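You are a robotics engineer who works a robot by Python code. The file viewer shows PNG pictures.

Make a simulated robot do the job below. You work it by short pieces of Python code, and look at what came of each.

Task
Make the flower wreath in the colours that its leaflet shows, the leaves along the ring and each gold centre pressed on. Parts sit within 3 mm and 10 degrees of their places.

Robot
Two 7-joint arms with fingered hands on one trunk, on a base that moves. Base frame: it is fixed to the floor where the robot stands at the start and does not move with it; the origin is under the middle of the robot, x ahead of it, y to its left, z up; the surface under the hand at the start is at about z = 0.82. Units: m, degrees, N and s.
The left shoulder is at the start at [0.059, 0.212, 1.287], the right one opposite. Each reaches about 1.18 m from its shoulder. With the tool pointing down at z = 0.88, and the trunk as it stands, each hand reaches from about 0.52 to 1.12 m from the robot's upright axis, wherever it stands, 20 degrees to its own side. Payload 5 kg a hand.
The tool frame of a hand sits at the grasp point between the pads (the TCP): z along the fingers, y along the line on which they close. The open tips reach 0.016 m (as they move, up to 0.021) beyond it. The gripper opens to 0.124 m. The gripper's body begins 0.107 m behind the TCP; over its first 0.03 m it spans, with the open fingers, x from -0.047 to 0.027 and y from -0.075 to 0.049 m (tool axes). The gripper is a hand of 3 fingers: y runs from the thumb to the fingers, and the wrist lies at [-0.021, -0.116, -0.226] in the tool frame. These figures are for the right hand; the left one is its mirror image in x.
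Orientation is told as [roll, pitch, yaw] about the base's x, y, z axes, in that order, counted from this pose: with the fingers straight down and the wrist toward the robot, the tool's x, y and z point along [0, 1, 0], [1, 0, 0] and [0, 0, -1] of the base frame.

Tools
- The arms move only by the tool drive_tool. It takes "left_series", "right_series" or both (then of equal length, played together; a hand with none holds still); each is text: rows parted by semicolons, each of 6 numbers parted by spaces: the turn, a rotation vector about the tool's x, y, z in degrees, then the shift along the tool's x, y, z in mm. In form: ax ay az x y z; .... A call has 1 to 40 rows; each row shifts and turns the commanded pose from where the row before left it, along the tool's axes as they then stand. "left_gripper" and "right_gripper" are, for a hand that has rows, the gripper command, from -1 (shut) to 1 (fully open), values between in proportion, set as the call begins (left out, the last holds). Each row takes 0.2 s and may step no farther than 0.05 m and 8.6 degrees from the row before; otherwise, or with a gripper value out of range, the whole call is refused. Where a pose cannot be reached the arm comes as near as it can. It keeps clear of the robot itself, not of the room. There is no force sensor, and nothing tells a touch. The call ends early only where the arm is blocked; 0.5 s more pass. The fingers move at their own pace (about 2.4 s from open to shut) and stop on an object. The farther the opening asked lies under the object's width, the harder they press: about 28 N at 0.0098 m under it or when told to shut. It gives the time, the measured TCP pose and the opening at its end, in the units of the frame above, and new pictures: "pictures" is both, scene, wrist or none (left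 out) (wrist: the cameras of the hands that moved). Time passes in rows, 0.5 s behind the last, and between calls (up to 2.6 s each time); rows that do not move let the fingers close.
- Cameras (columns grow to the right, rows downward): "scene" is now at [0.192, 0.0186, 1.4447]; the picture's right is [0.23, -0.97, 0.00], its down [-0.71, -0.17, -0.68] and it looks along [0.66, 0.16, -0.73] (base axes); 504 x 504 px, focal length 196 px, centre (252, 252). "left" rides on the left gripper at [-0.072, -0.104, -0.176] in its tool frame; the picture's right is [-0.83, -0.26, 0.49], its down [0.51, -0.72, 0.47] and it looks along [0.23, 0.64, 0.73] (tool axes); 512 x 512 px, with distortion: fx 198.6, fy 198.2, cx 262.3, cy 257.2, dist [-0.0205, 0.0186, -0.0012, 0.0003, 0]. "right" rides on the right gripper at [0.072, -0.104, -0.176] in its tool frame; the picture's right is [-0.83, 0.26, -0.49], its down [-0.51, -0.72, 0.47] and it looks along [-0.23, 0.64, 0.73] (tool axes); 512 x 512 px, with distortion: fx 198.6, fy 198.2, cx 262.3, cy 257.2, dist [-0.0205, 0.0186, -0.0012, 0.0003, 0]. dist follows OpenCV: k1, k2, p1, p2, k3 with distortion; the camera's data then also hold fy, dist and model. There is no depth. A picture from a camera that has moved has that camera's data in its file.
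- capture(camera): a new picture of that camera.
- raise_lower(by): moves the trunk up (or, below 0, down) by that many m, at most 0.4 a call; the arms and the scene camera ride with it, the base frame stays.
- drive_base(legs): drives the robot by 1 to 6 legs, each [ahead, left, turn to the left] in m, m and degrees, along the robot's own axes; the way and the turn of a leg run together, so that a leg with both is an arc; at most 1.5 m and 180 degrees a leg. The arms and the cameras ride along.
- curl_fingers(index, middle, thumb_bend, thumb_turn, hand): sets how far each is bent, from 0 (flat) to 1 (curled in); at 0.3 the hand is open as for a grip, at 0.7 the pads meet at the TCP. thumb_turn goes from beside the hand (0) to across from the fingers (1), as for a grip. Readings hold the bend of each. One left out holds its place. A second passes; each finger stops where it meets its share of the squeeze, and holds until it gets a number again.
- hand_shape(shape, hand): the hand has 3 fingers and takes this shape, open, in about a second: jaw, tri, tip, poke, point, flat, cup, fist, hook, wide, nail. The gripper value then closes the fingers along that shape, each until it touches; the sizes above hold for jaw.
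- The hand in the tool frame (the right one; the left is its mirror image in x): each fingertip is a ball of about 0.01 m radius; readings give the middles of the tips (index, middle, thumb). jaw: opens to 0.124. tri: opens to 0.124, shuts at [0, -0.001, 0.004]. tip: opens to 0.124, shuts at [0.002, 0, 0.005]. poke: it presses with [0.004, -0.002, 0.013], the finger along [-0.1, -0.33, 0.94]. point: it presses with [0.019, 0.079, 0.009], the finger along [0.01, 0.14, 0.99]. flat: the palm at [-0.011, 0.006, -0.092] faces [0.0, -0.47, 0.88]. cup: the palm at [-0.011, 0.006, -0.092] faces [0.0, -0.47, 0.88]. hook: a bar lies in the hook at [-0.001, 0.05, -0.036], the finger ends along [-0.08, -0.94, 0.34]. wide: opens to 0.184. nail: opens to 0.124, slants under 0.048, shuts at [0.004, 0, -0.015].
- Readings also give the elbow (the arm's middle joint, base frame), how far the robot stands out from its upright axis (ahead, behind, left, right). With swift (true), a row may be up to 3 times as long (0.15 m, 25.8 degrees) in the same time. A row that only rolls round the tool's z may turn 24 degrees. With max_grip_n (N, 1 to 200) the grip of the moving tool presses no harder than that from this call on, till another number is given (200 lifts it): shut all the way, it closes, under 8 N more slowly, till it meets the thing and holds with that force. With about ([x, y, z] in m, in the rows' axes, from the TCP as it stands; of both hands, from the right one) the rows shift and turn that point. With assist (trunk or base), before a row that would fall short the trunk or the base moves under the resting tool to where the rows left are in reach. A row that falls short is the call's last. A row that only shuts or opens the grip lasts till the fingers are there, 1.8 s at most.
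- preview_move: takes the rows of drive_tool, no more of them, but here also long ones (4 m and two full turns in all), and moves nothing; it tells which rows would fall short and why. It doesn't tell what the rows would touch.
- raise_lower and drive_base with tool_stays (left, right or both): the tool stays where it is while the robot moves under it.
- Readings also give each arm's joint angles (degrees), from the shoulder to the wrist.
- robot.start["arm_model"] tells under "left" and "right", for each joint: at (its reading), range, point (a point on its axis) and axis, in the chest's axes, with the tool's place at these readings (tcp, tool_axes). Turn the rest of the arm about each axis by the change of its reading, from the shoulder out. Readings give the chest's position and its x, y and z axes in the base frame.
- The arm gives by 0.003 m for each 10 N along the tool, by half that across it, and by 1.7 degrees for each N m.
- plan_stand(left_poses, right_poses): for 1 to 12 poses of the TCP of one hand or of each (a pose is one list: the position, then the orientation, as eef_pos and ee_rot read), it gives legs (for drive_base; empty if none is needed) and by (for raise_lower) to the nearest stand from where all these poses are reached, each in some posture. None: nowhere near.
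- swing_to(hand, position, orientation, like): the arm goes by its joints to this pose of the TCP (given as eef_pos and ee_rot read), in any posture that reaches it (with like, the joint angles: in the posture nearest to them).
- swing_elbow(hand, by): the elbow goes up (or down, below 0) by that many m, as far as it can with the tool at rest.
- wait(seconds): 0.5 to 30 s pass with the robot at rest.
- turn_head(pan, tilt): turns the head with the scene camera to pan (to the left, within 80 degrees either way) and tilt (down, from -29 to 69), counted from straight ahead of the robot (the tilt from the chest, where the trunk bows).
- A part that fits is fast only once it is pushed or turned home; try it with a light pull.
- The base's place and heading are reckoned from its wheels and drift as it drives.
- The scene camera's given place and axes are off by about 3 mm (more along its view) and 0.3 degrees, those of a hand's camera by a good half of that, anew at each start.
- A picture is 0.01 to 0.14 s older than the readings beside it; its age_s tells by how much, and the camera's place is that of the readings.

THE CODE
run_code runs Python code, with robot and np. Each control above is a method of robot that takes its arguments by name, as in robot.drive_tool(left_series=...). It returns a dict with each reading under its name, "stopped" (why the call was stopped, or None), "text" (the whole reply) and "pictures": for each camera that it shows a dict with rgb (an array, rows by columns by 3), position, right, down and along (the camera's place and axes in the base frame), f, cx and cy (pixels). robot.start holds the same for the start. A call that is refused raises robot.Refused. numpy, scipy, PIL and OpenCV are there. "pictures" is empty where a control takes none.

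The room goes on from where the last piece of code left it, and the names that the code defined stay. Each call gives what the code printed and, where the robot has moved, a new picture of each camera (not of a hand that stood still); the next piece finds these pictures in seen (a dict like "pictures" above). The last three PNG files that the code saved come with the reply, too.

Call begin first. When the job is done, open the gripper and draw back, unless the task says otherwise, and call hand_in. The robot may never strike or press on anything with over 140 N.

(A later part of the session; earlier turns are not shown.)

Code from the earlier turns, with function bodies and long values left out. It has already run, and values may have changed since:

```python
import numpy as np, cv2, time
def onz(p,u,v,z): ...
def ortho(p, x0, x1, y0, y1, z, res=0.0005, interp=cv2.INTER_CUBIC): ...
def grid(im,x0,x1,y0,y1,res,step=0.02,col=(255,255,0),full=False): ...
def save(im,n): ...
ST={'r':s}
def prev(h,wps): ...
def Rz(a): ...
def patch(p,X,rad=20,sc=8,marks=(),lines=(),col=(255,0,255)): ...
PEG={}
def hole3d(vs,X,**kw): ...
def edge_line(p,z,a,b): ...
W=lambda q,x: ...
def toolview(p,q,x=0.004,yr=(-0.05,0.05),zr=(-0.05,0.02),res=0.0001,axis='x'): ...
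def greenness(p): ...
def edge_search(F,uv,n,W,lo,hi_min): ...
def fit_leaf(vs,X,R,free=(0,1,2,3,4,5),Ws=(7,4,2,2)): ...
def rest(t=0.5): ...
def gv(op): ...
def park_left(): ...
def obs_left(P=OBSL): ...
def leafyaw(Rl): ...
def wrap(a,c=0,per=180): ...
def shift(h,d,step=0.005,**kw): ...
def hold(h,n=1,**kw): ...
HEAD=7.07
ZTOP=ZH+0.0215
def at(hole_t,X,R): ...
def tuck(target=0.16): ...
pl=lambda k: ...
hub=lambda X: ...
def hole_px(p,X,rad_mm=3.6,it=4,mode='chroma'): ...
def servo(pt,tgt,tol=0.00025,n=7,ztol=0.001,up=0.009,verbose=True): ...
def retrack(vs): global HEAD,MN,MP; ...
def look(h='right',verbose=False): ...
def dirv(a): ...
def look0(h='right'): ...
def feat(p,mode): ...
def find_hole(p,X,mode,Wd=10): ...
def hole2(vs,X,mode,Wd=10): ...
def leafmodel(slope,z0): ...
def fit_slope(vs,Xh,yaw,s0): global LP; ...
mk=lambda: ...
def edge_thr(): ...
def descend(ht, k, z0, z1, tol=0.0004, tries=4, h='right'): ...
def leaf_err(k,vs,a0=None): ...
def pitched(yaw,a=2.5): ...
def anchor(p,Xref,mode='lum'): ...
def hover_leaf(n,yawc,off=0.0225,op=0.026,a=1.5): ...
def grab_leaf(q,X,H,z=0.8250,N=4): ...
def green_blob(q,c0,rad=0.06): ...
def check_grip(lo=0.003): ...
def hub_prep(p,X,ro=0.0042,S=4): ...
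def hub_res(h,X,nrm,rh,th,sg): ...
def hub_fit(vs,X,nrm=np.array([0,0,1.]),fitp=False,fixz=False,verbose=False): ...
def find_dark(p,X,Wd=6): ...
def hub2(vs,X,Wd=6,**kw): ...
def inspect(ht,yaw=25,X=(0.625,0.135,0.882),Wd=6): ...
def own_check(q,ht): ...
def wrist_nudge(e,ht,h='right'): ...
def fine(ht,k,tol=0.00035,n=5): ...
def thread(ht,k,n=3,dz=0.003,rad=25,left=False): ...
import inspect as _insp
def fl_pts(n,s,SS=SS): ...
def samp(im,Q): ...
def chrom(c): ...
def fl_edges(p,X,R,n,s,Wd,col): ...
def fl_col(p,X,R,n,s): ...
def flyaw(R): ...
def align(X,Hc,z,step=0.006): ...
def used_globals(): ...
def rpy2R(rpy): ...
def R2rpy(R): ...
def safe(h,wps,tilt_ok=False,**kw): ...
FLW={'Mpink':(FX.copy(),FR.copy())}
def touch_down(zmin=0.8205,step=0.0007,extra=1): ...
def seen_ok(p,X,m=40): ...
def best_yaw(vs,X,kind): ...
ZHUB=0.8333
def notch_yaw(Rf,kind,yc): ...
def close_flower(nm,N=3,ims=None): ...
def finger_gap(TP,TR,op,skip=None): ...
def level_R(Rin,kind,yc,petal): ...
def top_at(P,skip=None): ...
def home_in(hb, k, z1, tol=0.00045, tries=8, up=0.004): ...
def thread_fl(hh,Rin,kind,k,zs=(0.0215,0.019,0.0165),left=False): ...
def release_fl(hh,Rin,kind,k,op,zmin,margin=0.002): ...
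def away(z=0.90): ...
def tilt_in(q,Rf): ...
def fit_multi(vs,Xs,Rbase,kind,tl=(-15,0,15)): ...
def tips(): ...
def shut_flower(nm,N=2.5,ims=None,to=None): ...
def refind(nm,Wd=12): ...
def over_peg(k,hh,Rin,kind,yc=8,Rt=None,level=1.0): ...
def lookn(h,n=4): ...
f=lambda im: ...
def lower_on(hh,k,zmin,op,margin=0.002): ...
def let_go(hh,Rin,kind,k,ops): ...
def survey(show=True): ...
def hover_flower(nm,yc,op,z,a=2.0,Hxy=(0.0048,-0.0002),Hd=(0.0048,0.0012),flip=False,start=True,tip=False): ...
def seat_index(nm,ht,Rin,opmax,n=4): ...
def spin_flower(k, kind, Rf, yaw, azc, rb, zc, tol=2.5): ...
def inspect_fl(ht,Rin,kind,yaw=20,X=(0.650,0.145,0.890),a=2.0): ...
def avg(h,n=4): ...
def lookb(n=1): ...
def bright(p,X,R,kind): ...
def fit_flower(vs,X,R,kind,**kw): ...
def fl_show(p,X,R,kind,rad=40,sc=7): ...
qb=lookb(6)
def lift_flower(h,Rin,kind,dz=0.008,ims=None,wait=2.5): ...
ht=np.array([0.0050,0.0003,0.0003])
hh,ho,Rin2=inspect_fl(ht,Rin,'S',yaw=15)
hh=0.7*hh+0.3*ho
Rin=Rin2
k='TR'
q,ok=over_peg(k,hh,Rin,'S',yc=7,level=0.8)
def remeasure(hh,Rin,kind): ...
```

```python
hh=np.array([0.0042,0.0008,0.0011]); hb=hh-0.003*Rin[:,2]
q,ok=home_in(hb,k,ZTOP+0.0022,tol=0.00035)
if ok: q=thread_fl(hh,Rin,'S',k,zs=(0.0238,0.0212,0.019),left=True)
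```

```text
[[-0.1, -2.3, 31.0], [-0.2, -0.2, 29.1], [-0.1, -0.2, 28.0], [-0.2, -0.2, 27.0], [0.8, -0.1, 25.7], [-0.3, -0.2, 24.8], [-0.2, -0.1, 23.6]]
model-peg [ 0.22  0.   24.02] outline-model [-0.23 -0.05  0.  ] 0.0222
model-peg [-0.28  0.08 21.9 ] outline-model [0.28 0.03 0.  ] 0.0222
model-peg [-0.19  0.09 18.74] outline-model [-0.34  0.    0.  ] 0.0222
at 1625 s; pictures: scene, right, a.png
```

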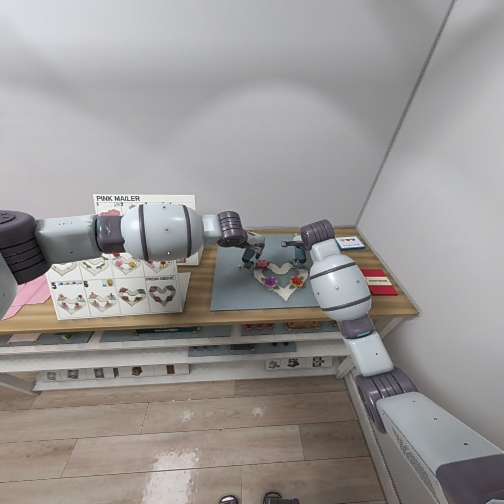

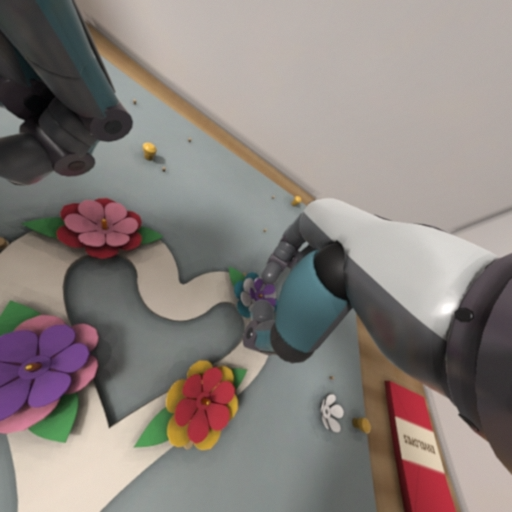

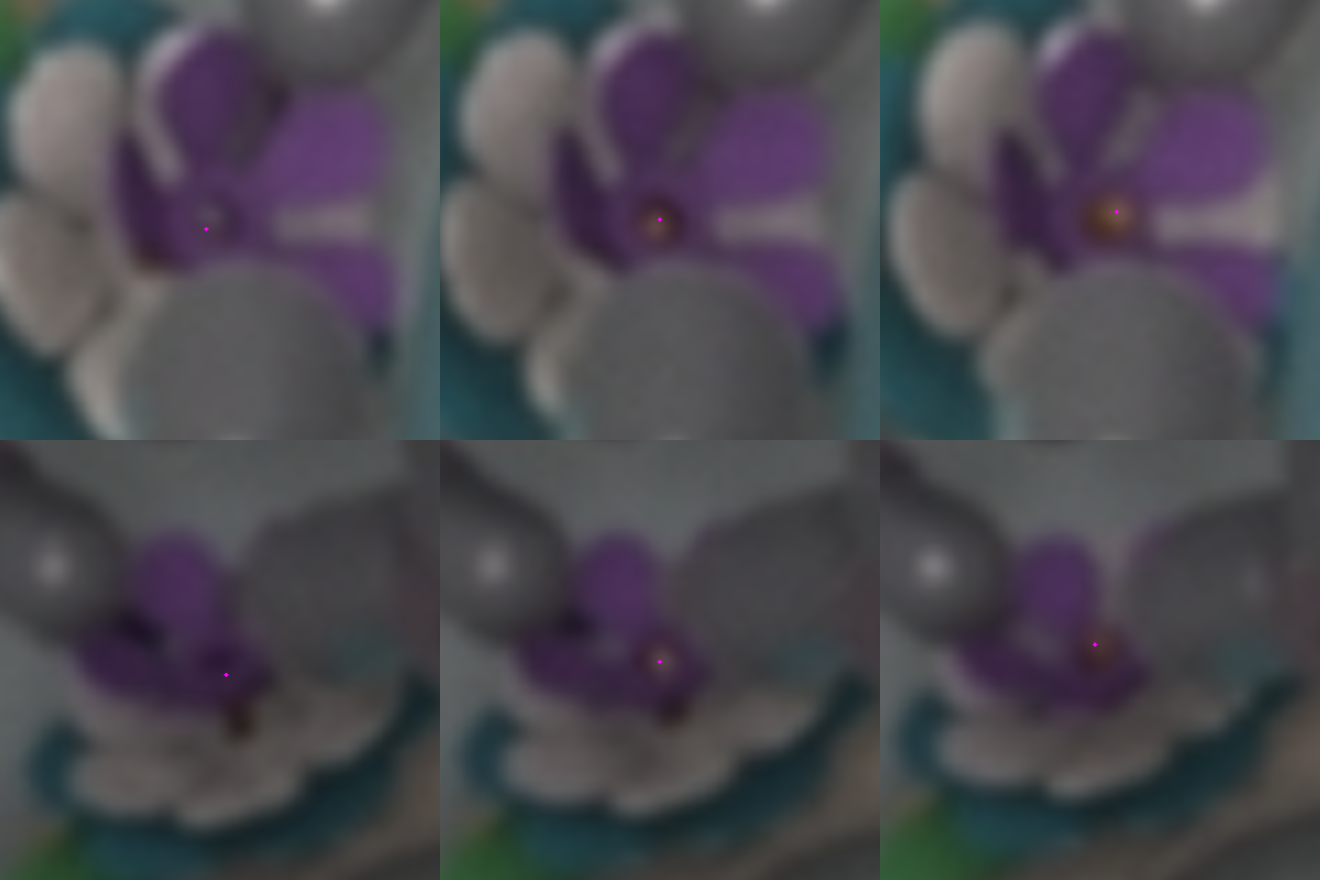

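```python
lower_on(hh,k,0.0172,0.040,margin=0.0015)
free=let_go(hh,Rin,'S',k,(0.032,0.040))
q=lookn('right'); l=lookn('left'); Xo,Ro=fit_flower([q,l],PEG[k]+[0,0,0.016],Rz(HEAD+180),'S',free=range(6),Ws=(3,2,2)); print(((Xo-PEG[k])*1000).round(1),HEAD+180-360)
save(np.hstack([fl_show(p,Xo,Ro,'S',35,8) for p in (q,l)]),'a.png')
```

```text
release at [-0.2  0.  17.7] finger gap 1.8
flower [700.09  94.43 851.14] rpy [  0.7  -2.7 109.5] [44] 0.16 
op 0.0326 seat offset [-1.3  0.3  0. ] tilt 2.8 ring dx [ 0.3 -0.2  0.3 -0.2  0.1  0.5]
flower [700.18  94.49 851.14] rpy [  2.4  -3.3 109. ] [44] 0.16 
op 0.0402 seat offset [-1.2  0.3  0. ] tilt 4.1 ring dx [ 0.4 -0.2  0.3 -0.2  0.1  0.6]
free
flower [700.73  93.9  850.14] rpy [  -2.7   -0.3 -177.9] [47, 47] 0.14 
[-0.6 -0.3 15. ] -173.48310557678053
at 1629 s; pictures: scene, right, b.png, a.png
```

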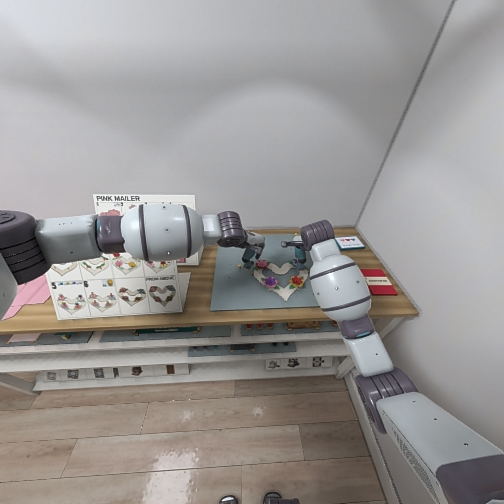

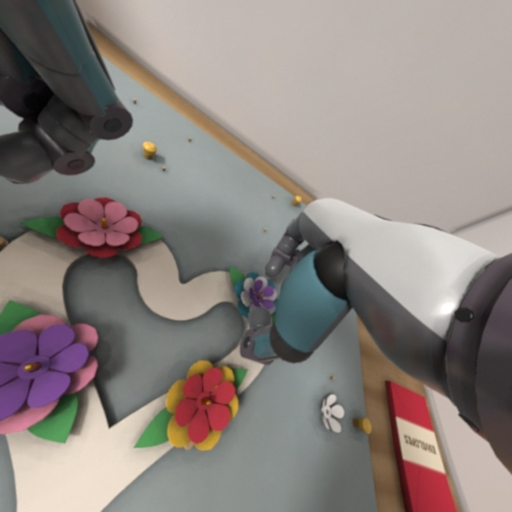

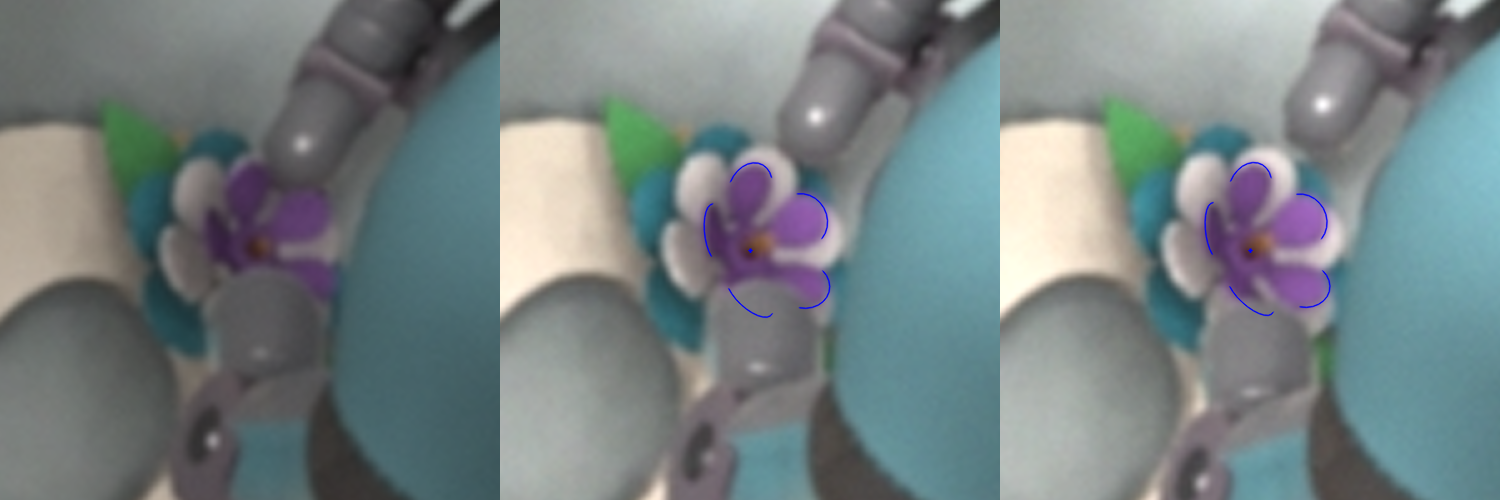

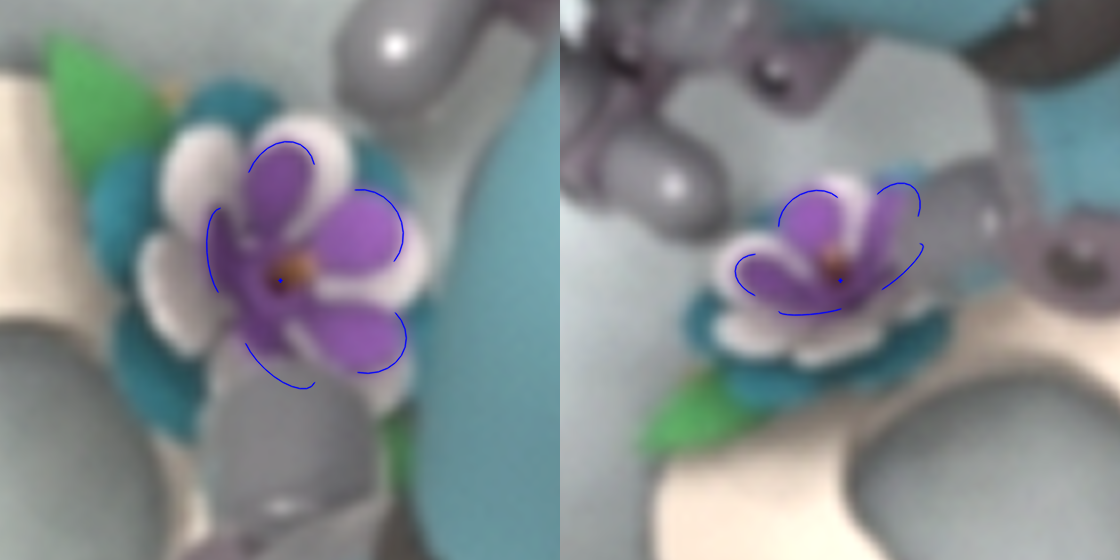

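```python
away(); safe('right',[([0.66,0.02,0.905],[0,0,-15],0.025)],quiet=True)
def shut_flower(nm,N=2.5,ims=None,to=None):
    kind=nm[0]; X,Rf=FLW[nm]
    hold('right',1,right_gripper=-1 if to is None else gv(to),max_grip_n=N); rest(2.0); print('shut',tips().round(1).tolist(),ST['r']['right_opening'])
    qb=lookb(4); Xb,Rb=fit_flower([qb],X,Rf,kind,free=(0,1,3,4,5)); h=qb['TR'].T@(Xb-qb['TP']); t=tilt_in(qb,Rb); print('hub in tool',(h*1000).round(1),'leans to index / to +x',t)
    if ims is not None: ims[:]=ims[-1:]+[fl_show(qb,Xb,Rb,kind,25,11)]; save(np.hstack(ims),'a.png')
    return h,qb['TR'].T@Rb,t
q,ims=hover_flower('Swhite',-34,0.038,0.8298,Hxy=(0.0046,0.0020),Hd=(0.0046,0.0022))
ht,Rin,t=shut_flower('Swhite',N=3,ims=ims,to=0.0215)
if np.abs(t).max()<11:
    ht,Rin=lift_flower(ht,Rin,'S',dz=0.005,ims=ims)
    ht,Rin=lift_flower(ht,Rin,'S',dz=0.004,ims=ims,wait=4)
```

```text
right at [0.627, -0.0422, 0.8873] [-0.1, -2.3, -34.3] op 0.0381 j [39.2, 17.0, -1.8, 114.1, -8.7, -100.5, 38.7] gaps 0.191 0.112 0.425
flower [629.61 -40.53 833.3 ] rpy [0.  0.  1.6] [46] 0.08 
flower [629.18 -41.61 833.3 ] rpy [0.  0.  1.3] [29] 0.09 
0 hub [ 4.9  2.  13.5] z 0.8467 dyaw 1.3 | 0 hub [4.  2.  8.2] z 0.8415 dyaw 1.3 | 0 hub [6.1 1.1 2.2] z 0.8355 dyaw 0.5 | 0 hub [4.8 2.2 4.1] z 0.8373 dyaw 1.0 | 0 hub [ 6.8  0.4 -2.3] z 0.831 dyaw 1.1 | 0 hub [ 4.9  2.2 -1.4] z 0.8318 dyaw 1.3 | 
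tilt [-1.2  1.1] [[4.8, 29.2, -15.1], [3.2, -30.2, -16.9]]
shut [[4.6, 19.9, -15.9], [2.7, -22.4, -16.9]] 0.0227
flower [628.7  -39.23 833.3 ] rpy [-4.7 -4.3  2. ] [30] 0.05 
hub in tool [ 5.6  0.5 -0.8] leans to index / to +x [-6.3  1.1]
up [[4.6, 19.9, -15.9], [2.7, -22.4, -16.9]] 0.0227 [0.6261, -0.0432, 0.8361]
flower [629.27 -38.2  836.99] rpy [-6.  -3.1  1.2] [27] 0.04 
[ 5.6  0.3 -0.8] [-6.   3.1]
up [[4.6, 19.9, -15.9], [2.7, -22.4, -16.9]] 0.0227 [0.6256, -0.043, 0.8402]
flower [628.78 -38.85 841.25] rpy [-6.3 -3.5  1.3] [26] 0.05 
[ 5.6  0.3 -0.8] [-6.5  3. ]
at 1655 s; pictures: scene, right, a.png
```

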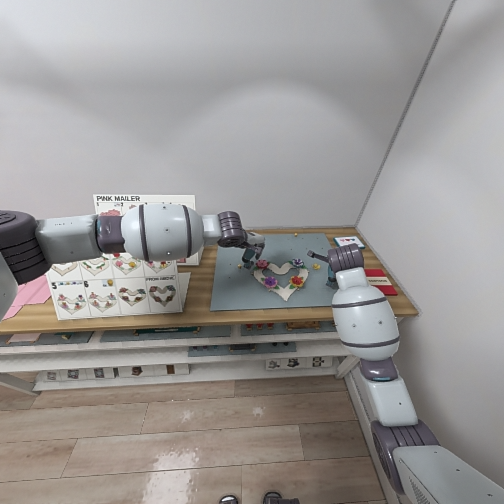

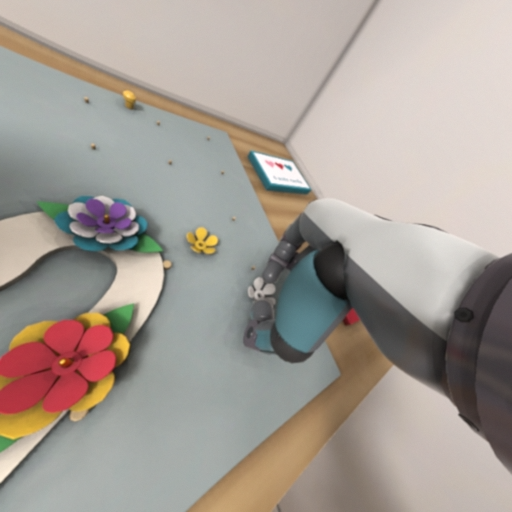

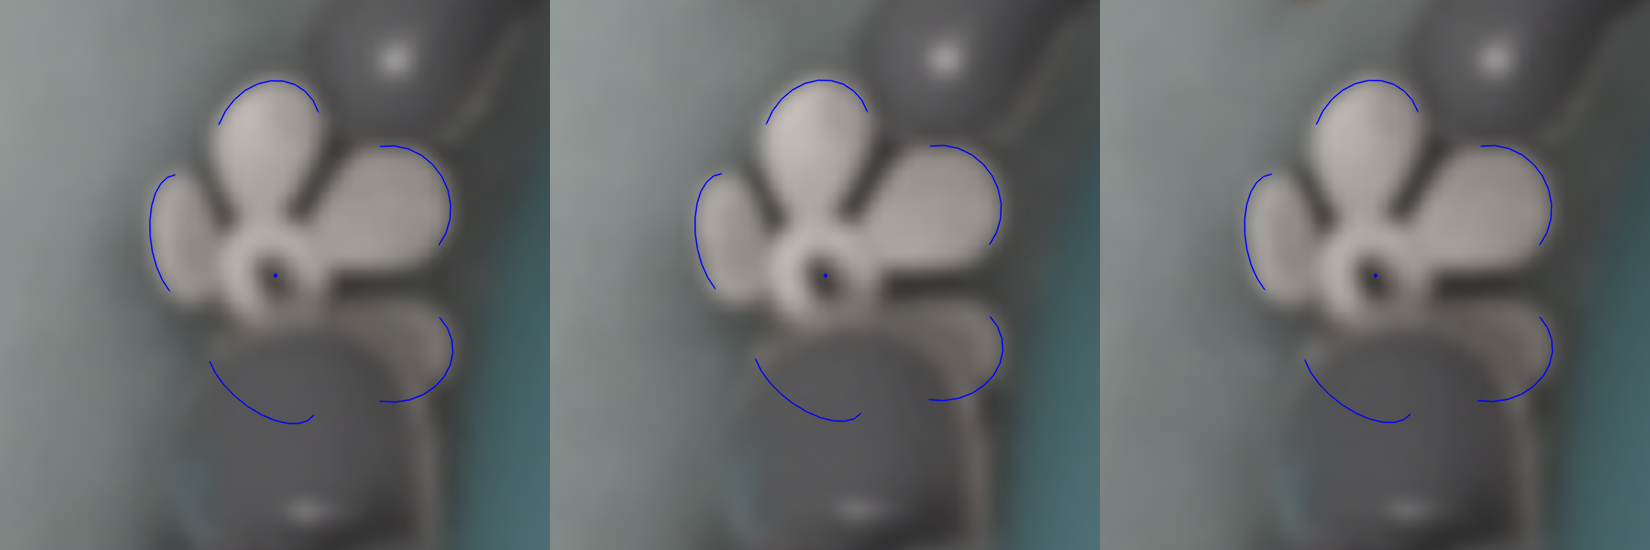

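```python
hh,ho,Rin=inspect_fl(ht,Rin,'S',yaw=28,X=(0.603,0.146,0.892))
k='TL'
if np.linalg.norm(hh-ho)<0.0012:
    q,ok=over_peg(k,hh,Rin,'S',yc=7,level=0.8)
    if ok: q=thread_fl(hh,Rin,'S',k,zs=(0.0238,0.0212,0.019))
```

```text
ring moved [-0.17  0.01] [[-1.4, 0.7], [0.0, -0.2]] heading 6.44
flower [605.91 146.81 892.43] rpy [-7.1 -5.1 64.5] [15, 30] 0.1 
hub [606.14 146.8  892.25] rms 1.2  [[-53.0, -83.0, 137.0], [-43.0, -41.0, 113.0]]
139 173 0.06 0.06 hole in tool [5.13 1.57 0.48] outline [5.24 1.38 0.29]
flower [605.88 146.82 892.46] rpy [-7.  -4.6 64.3] [15, 29] 0.11 
hub [606.16 146.8  892.25] rms 1.3  [[-54.0, -84.0, 138.0], [-43.0, -41.0, 113.0]]
139 173 0.06 0.06 hole in tool [5.12 1.59 0.48] outline [5.26 1.36 0.26]
opening 0.0227
hand [2.4 4.1 5.8] finger gap at hub 20/17/14: [2.6, -0.4, -3.4]
left at [0.4607, 0.4956, 1.172] [0.2, 0.0, -0.1] op 0.0233 j [125.9, 64.2, -88.5, 132.8, 70.5, -78.8, 63.8] gaps 0.168 0.47 0.129
right at [0.6833, 0.2409, 0.8836] [2.2, 4.2, 5.6] op 0.0224 j [55.4, 12.7, -24.8, 98.7, 12.3, -92.7, 28.5] gaps 0.243 0.081 0.219
  hole seen vs model [-0.23  0.11  0.  ] 0.0224
[[-0.1, -0.0, 29.9], [-0.7, 0.4, 29.3], [-0.6, 0.5, 28.2], [0.4, 0.5, 27.2], [-0.7, 0.5, 26.3], [-0.5, -0.6, 24.4], [0.4, -0.4, 24.0]]
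[[0.4, -0.5, 27.5], [0.4, 0.1, 26.1], [0.4, -0.1, 25.0], [0.4, -0.0, 23.8]]
model-peg [ 0.1   0.27 23.2 ] outline-model [-0.26 -0.15  0.  ] 0.0227
model-peg [ 0.29 -0.32 21.41] outline-model [-0.38 -0.19  0.  ] 0.0227
model-peg [ 0.22 -0.33 18.43] outline-model [-0.27 -0.11  0.  ] 0.0227
at 1689 s; pictures: scene, right, left, b.png, a.png
```

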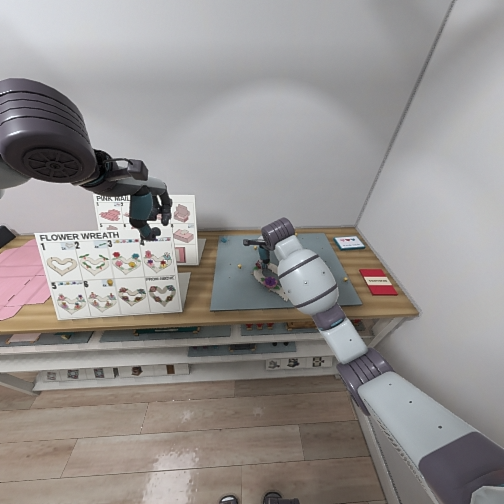

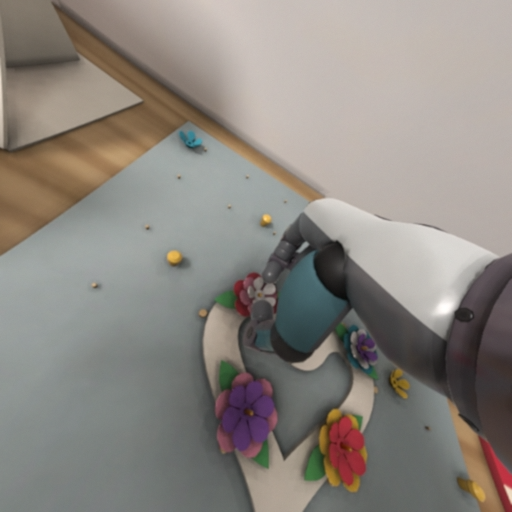

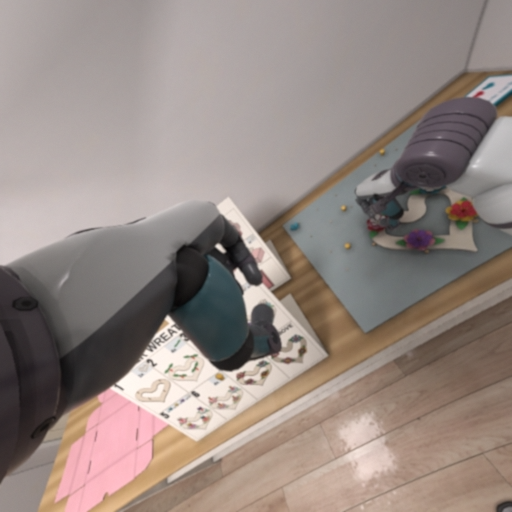

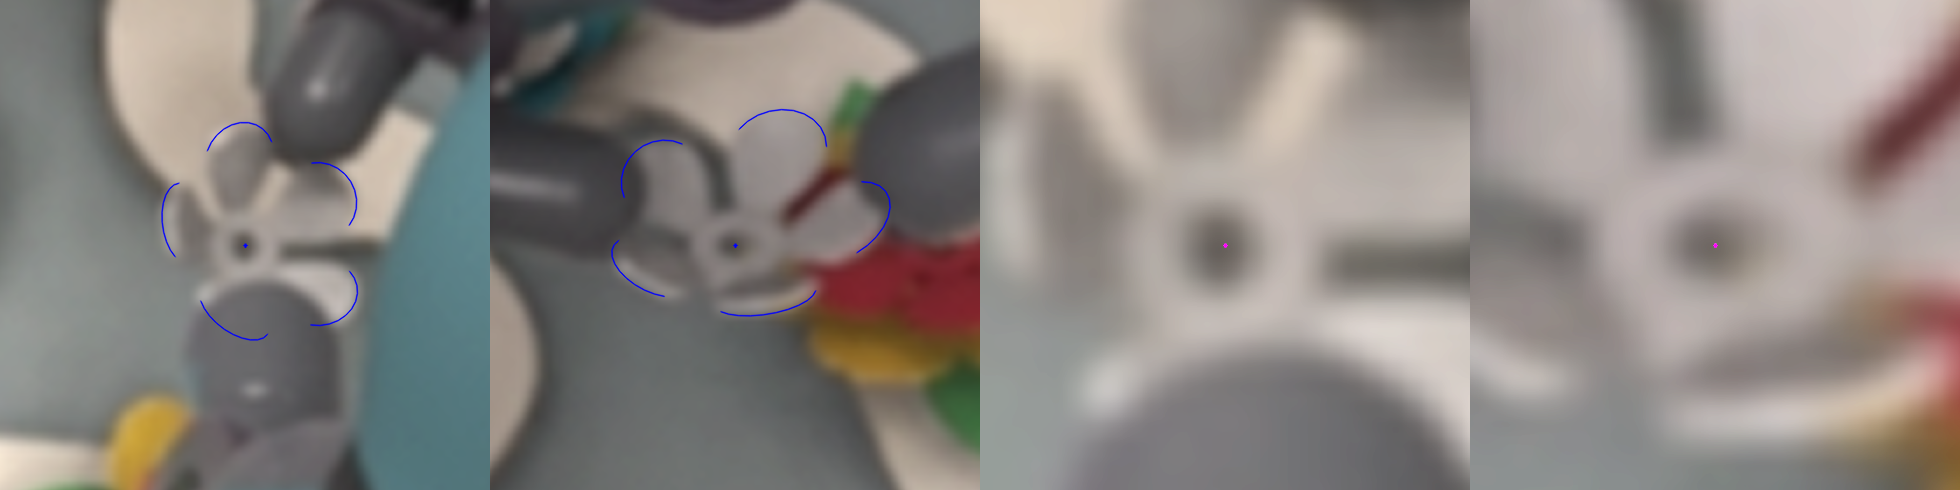

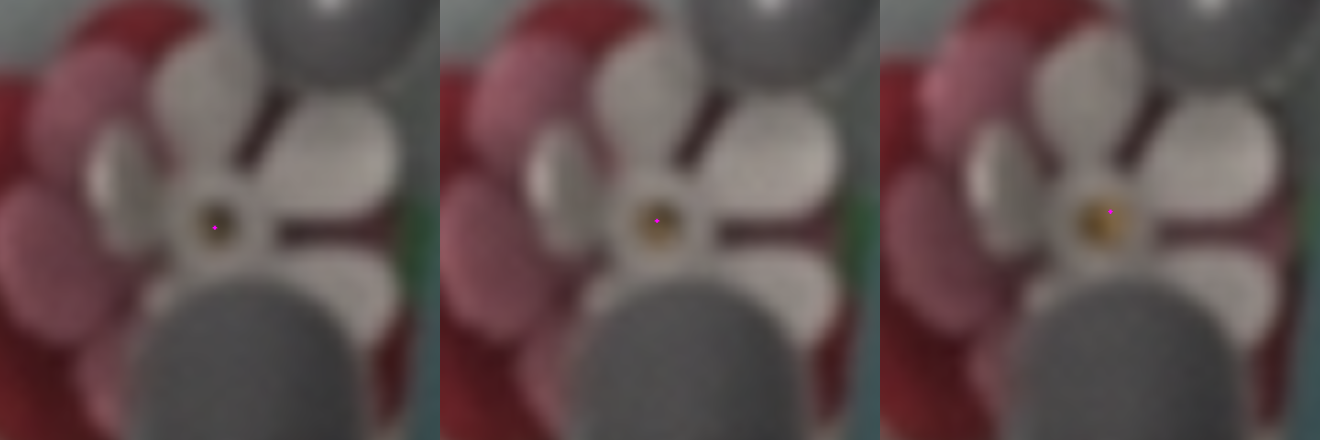

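```python
lower_on(hh,k,0.0172,0.040,margin=0.0015)
free=let_go(hh,Rin,'S',k,(0.032,0.040))
if free:
    away(); hold('right',1,right_gripper=gv(0.038)); safe('right',[([0.78,0.35,0.905],[0,0,35]),([0.83,0.42,0.90],[0,0,50],0.02)]); rest(0.6)
    q=lookb(4); Xt=np.array([0.837,0.437,ZHUB]); Xt=hub_fit([q],onz(q,*find_dark(q,Xt,4),ZHUB),fixz=True,verbose=True); FLW['Steal']=fit_flower([q],Xt,best_yaw([q],Xt,'S'),'S')
    o=ortho(q,0.74,0.96,0.34,0.56,0.832,res=0.0003); save(grid(o,0.74,0.96,0.34,0.56,0.0003),'c.png'); save(fl_show(q,*FLW['Steal'],'S',30,10),'a.png')
```

```text
release at [ 0.2 -0.4 18.4] finger gap 1.0
flower [682.75 246.34 851.14] rpy [-2.  -0.2 38.8] [48] 0.07 
op 0.0326 seat offset [-0.5 -0.3  0. ] tilt 2.0 ring dx [ 0.7 -1.3  0.1 -0.3 -1.1 -1.8]
flower [682.73 246.3  851.14] rpy [-1.9  0.9 38.3] [55] 0.07 
op 0.0403 seat offset [-0.6 -0.3  0. ] tilt 2.1 ring dx [ 0.8 -1.2  0.1 -0.3 -1.1 -1.9]
free
right at [0.8325, 0.4176, 0.9014] [0.0, 0.0, 49.6] op 0.0387 j [81.7, 2.0, -37.0, 51.5, 42.7, -66.3, -16.3] gaps 0.337 0.146 0.076
hub [844.21 442.73 833.3 ] rms 1.1  [[-36.0, -91.0, 107.0]]
flower [844.22 441.7  833.3 ] rpy [ 0.   0.  29.5] [55] 0.27
at 1701 s; pictures: scene, right, b.png, c.png, a.png
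```

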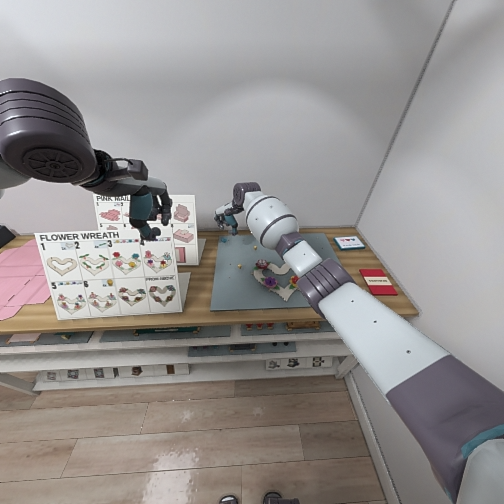

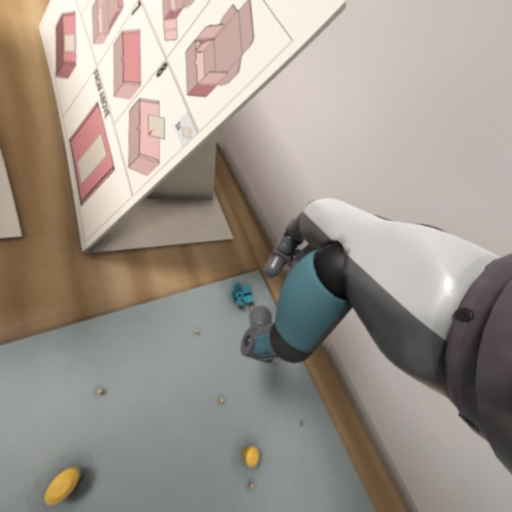

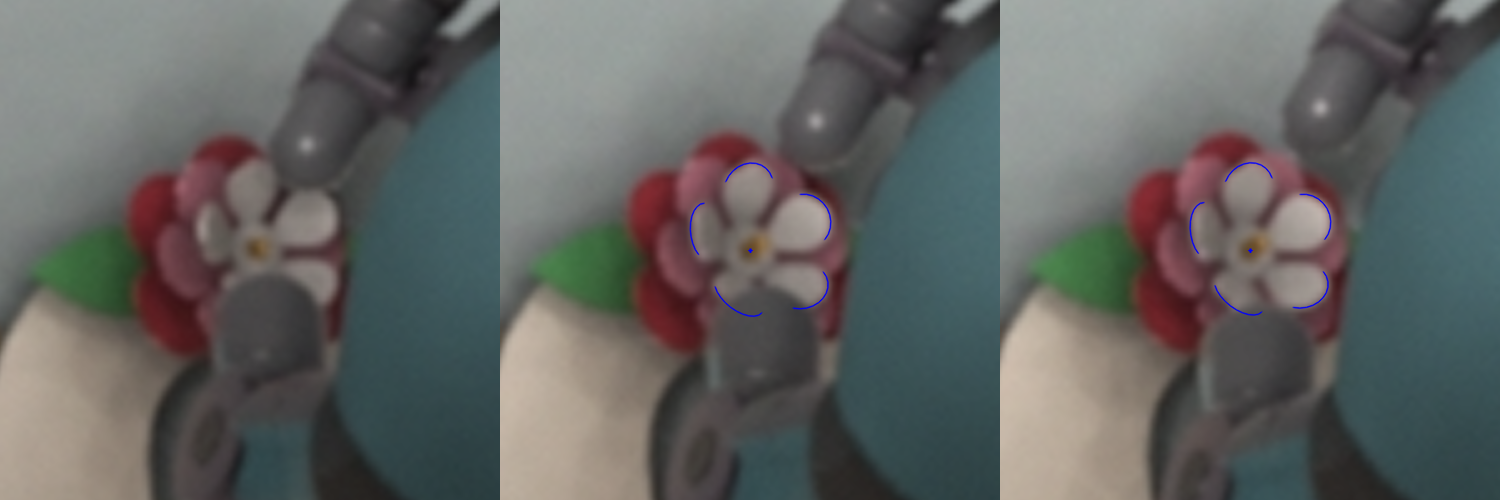

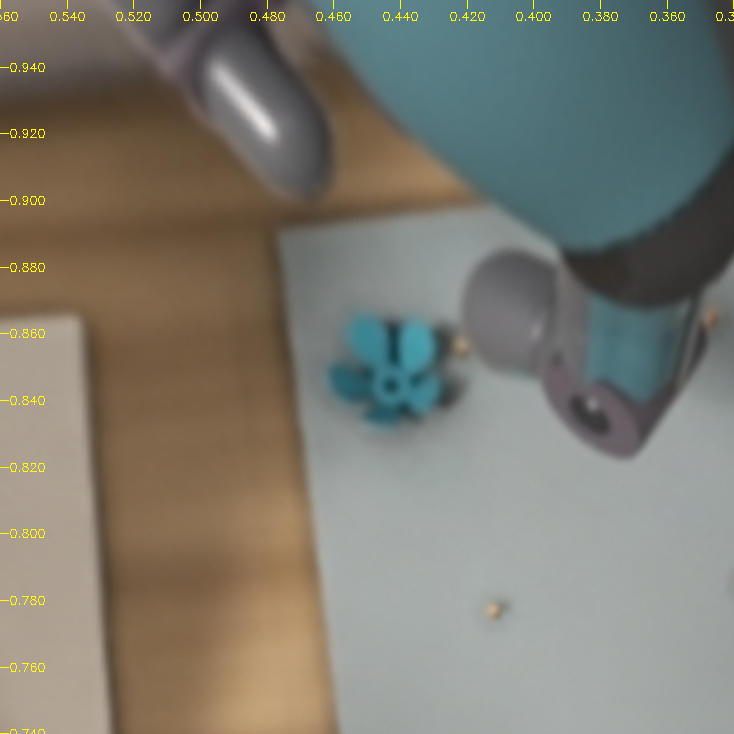

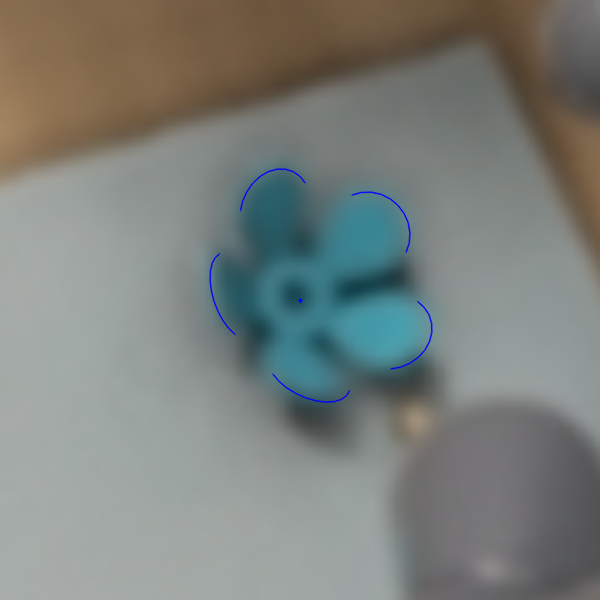

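```python
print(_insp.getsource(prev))
q,ims=hover_flower('Steal',65,0.038,0.8305,Hxy=(0.0046,0.0020),Hd=(0.0046,0.0022))
ht,Rin,t=shut_flower('Steal',N=3,ims=ims,to=0.0215)
if np.abs(t).max()<11:
    ht,Rin=lift_flower(ht,Rin,'S',dz=0.005,ims=ims)
    ht,Rin=lift_flower(ht,Rin,'S',dz=0.004,ims=ims,wait=4)
```

```text
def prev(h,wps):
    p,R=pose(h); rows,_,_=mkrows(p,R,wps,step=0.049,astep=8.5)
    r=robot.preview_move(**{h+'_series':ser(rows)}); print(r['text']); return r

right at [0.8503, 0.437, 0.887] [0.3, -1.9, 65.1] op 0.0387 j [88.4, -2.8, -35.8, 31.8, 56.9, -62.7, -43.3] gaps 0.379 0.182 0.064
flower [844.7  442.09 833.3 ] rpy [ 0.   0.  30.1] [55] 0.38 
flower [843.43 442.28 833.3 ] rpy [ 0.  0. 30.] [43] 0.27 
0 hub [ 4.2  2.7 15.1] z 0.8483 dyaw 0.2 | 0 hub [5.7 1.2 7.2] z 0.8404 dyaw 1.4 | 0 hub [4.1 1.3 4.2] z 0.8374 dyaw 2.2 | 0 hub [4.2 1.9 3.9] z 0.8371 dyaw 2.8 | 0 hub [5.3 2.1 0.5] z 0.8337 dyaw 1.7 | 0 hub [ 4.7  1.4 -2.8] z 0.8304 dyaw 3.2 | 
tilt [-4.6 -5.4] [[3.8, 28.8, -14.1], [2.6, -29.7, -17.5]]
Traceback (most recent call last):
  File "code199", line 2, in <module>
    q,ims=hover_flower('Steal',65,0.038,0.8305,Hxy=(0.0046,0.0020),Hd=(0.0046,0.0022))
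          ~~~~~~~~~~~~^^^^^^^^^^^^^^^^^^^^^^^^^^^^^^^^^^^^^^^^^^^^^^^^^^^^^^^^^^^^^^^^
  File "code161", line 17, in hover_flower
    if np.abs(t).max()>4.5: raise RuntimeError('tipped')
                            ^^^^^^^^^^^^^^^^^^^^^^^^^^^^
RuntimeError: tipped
at 1713 s; pictures: scene, right, a.png
```

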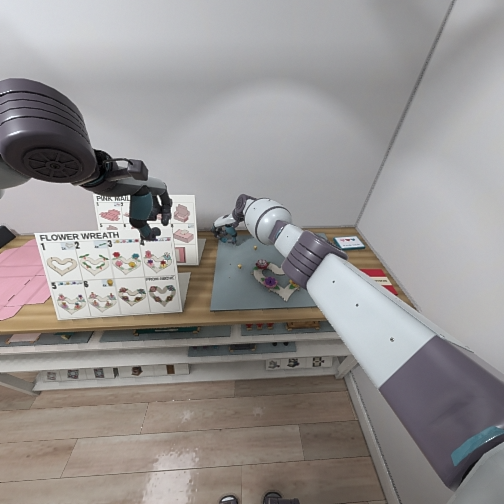

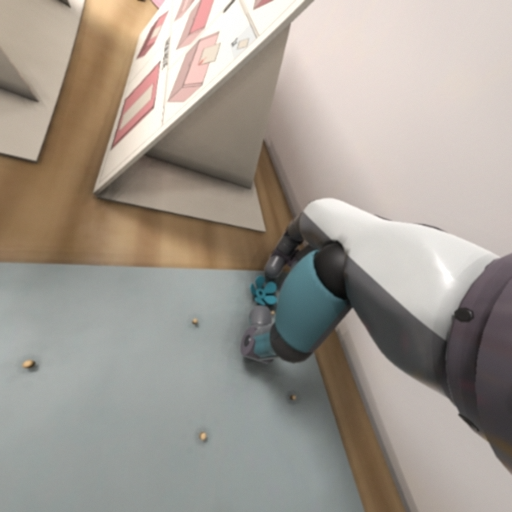

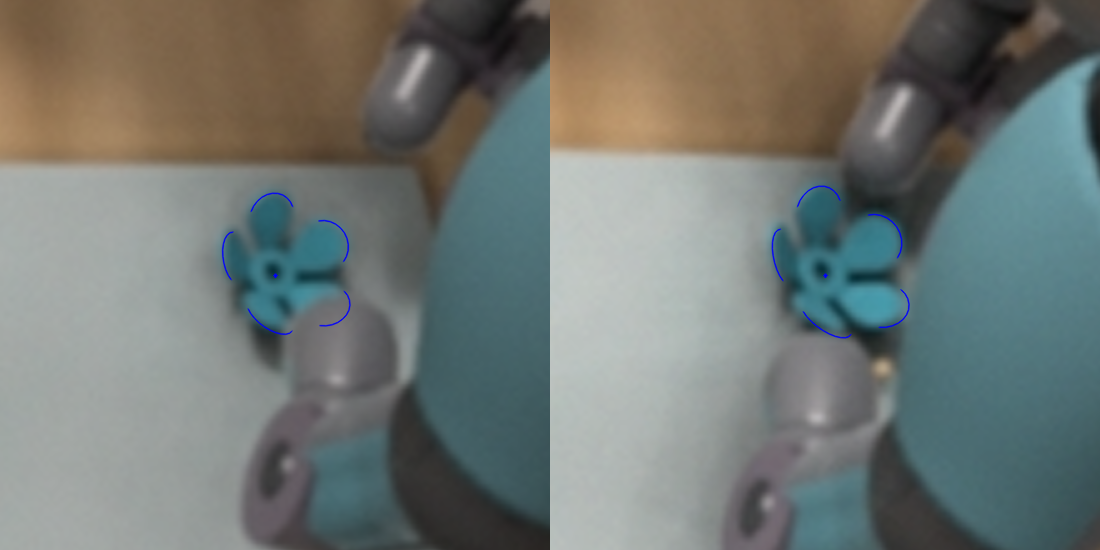

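```python
ims=[]
ht,Rin,t=shut_flower('Steal',N=3,ims=ims,to=0.0215)
if np.abs(t).max()<14:
    ht,Rin=lift_flower(ht,Rin,'S',dz=0.005,ims=ims)
    ht,Rin=lift_flower(ht,Rin,'S',dz=0.004,ims=ims,wait=4)
```

```text
shut [[4.8, 21.1, -13.9], [2.4, -24.1, -17.0]] 0.0231
flower [841.19 441.01 833.3 ] rpy [ 1.3  3.3 28.1] [44] 0.15 
hub in tool [ 6.5 -0.4 -1.7] leans to index / to +x [ 1.9 -3.1]
up [[5.3, 19.6, -14.9], [3.2, -21.6, -16.7]] 0.0219 [0.8479, 0.4395, 0.8343]
flower [837.9  439.49 836.42] rpy [ 0.2  4.  25.7] [32] 0.11 
[ 9.4 -3.6 -1.8] [ 2.9 -2.7]
Traceback (most recent call last):
  File "code200", line 4, in <module>
    ht,Rin=lift_flower(ht,Rin,'S',dz=0.005,ims=ims)
           ~~~~~~~~~~~^^^^^^^^^^^^^^^^^^^^^^^^^^^^^
  File "code190", line 5, in lift_flower
    if np.linalg.norm(h2-h)>0.0035: raise RuntimeError('flower shifted in hand')
                                    ^^^^^^^^^^^^^^^^^^^^^^^^^^^^^^^^^^^^^^^^^^^^
RuntimeError: flower shifted in hand
at 1719 s; pictures: scene, right, a.png
```

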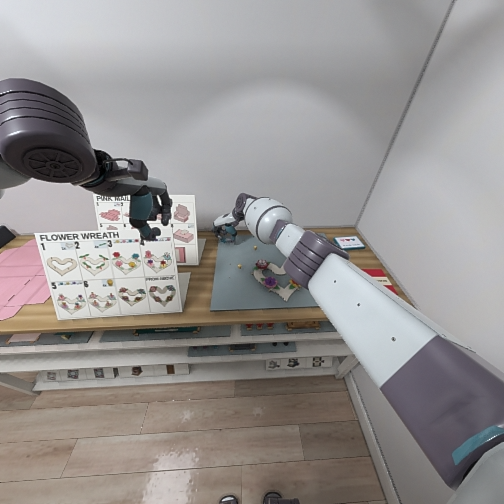

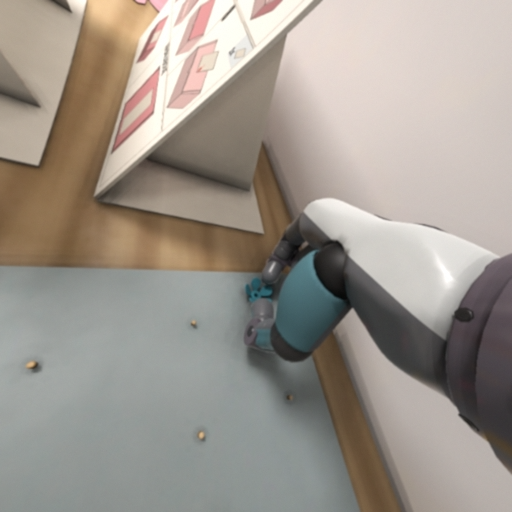

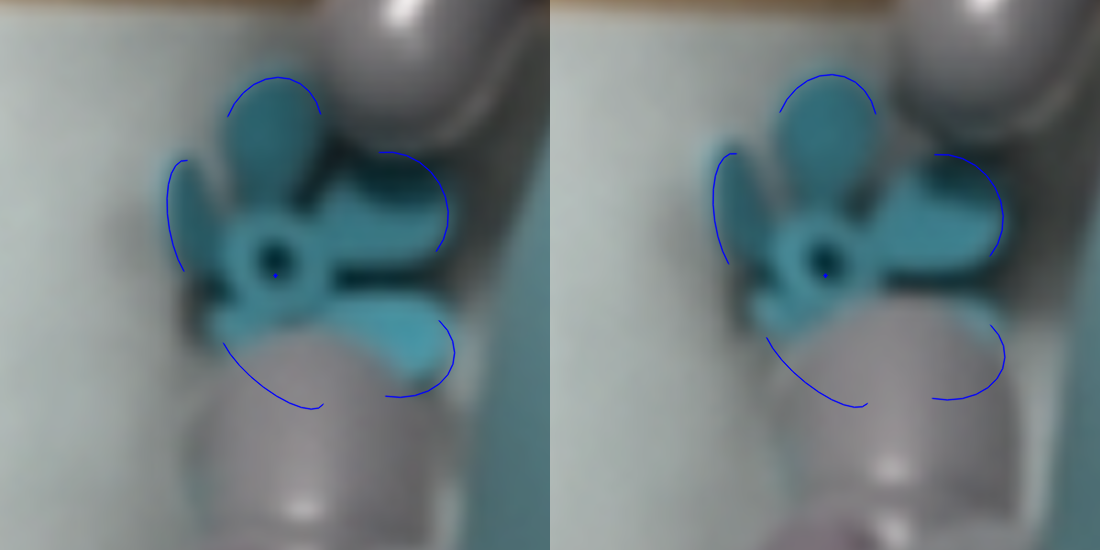

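```python
hold('right',1,right_gripper=gv(0.038)); rest(0.6); shift('right',[0,0,0.018],0.005); rest()
q=lookb(4); Xt=hub_fit([q],onz(q,*find_dark(q,np.r_[FLW['Steal'][0][:2],ZHUB],4),ZHUB),fixz=True,verbose=True); FLW['Steal']=fit_flower([q],Xt,FLW['Steal'][1],'S')
_hf=hover_flower
try: q,ims=hover_flower('Steal',65,0.038,0.8278,Hxy=(0.0048,0.0012),Hd=(0.0048,0.0014),start=False)
except RuntimeError as ex:
    if str(ex)!='tipped': raise
    print(ex)
```

```text
hub [839.65 441.65 833.3 ] rms 1.2  [[-62.0, -77.0, 100.0]]
flower [840.26 440.43 833.3 ] rpy [ 0.   0.  23.3] [39] 0.17 
flower [840.43 440.83 833.3 ] rpy [ 0.   0.  21.8] [44] 0.19 
0 hub [ 5.  -0.1 12.8] z 0.8461 dyaw -0.4 | 0 hub [5.  0.7 8.3] z 0.8416 dyaw -0.2 | 0 hub [4.2 1.9 4.6] z 0.8378 dyaw 0.5 | 0 hub [5.1 1.2 0.1] z 0.8333 dyaw 1.6 | 0 hub [ 4.9  1.4 -2.4] z 0.8308 dyaw 1.8 | 0 hub [ 5.8  2.  -4.9] z 0.8284 dyaw -4.3 | 
tilt [-2.8 -4.3] [[4.5, 29.3, -14.3], [3.2, -30.2, -16.9]]
at 1732 s; pictures: scene, right, a.png
```

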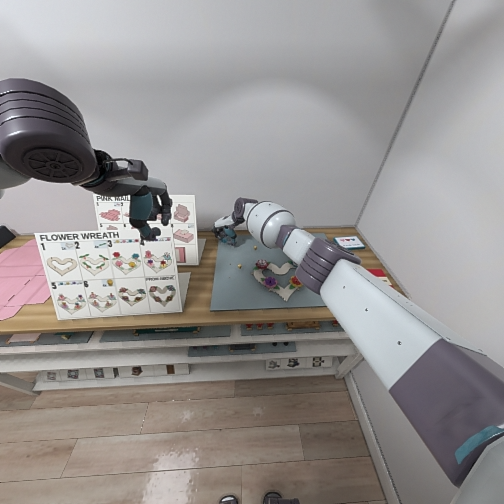

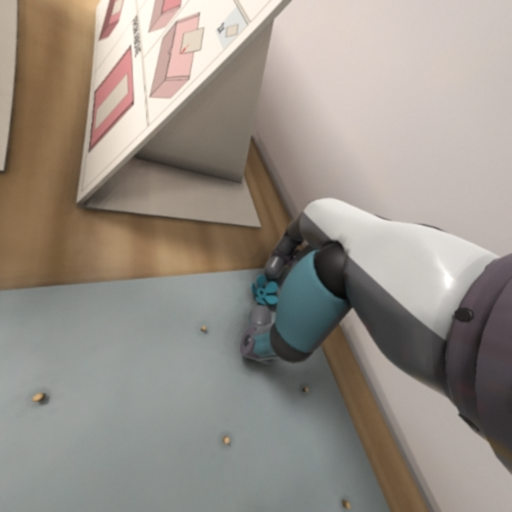

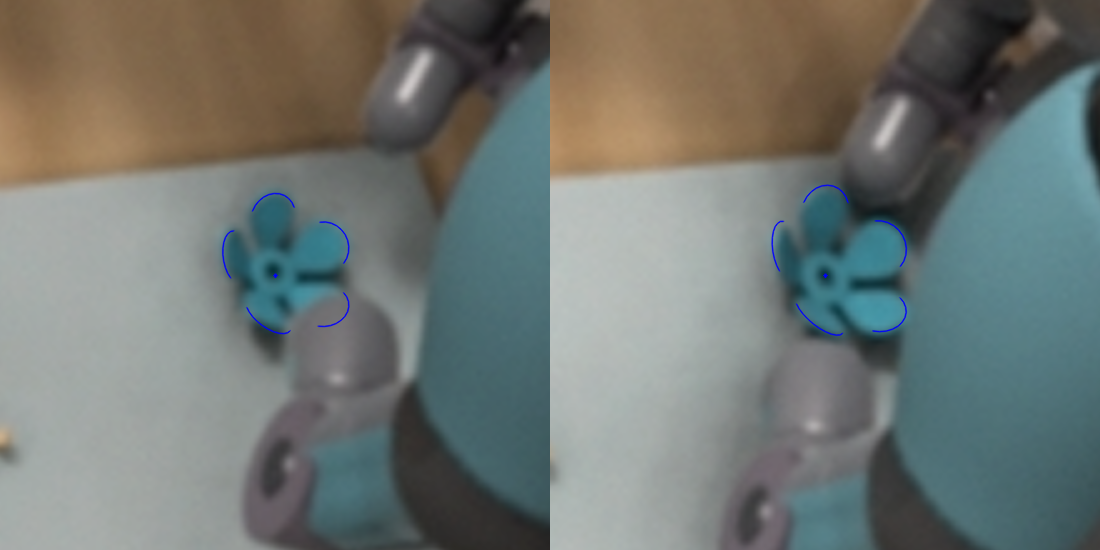

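```python
ims=[]
ht,Rin,t=shut_flower('Steal',N=3,ims=ims,to=0.0205)
if np.abs(t).max()<14:
    ht,Rin=lift_flower(ht,Rin,'S',dz=0.005,ims=ims)
    ht,Rin=lift_flower(ht,Rin,'S',dz=0.004,ims=ims,wait=4)
```

```text
shut [[4.6, 20.8, -15.1], [3.3, -24.1, -15.7]] 0.0235
flower [835.92 441.35 833.3 ] rpy [-11.5   4.1   1.9] [41] 0.27 
hub in tool [ 8.8 -0.4 -5.4] leans to index / to +x [11.9  2.9]
up [[5.0, 21.0, -13.4], [2.6, -21.0, -16.7]] 0.0212 [0.8453, 0.4381, 0.8334]
flower [836.15 439.33 838.43] rpy [-12.2  12.8  10.1] [15] 0.04 
[ 8.9 -3.8 -5.5] [17.6 -1.4]
up [[5.0, 21.0, -13.4], [2.6, -21.0, -16.7]] 0.0212 [0.8455, 0.438, 0.8371]
flower [832.1  440.69 842.42] rpy [ 3.9 21.8 25. ] [28] 0.13 
[12.2 -4.9 -5.5] [ 15.6 -15.3]
Traceback (most recent call last):
  File "code202", line 5, in <module>
    ht,Rin=lift_flower(ht,Rin,'S',dz=0.004,ims=ims,wait=4)
           ~~~~~~~~~~~^^^^^^^^^^^^^^^^^^^^^^^^^^^^^^^^^^^^
  File "code190", line 5, in lift_flower
    if np.linalg.norm(h2-h)>0.0035: raise RuntimeError('flower shifted in hand')
                                    ^^^^^^^^^^^^^^^^^^^^^^^^^^^^^^^^^^^^^^^^^^^^
RuntimeError: flower shifted in hand
at 1743 s; pictures: scene, right, a.png
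```

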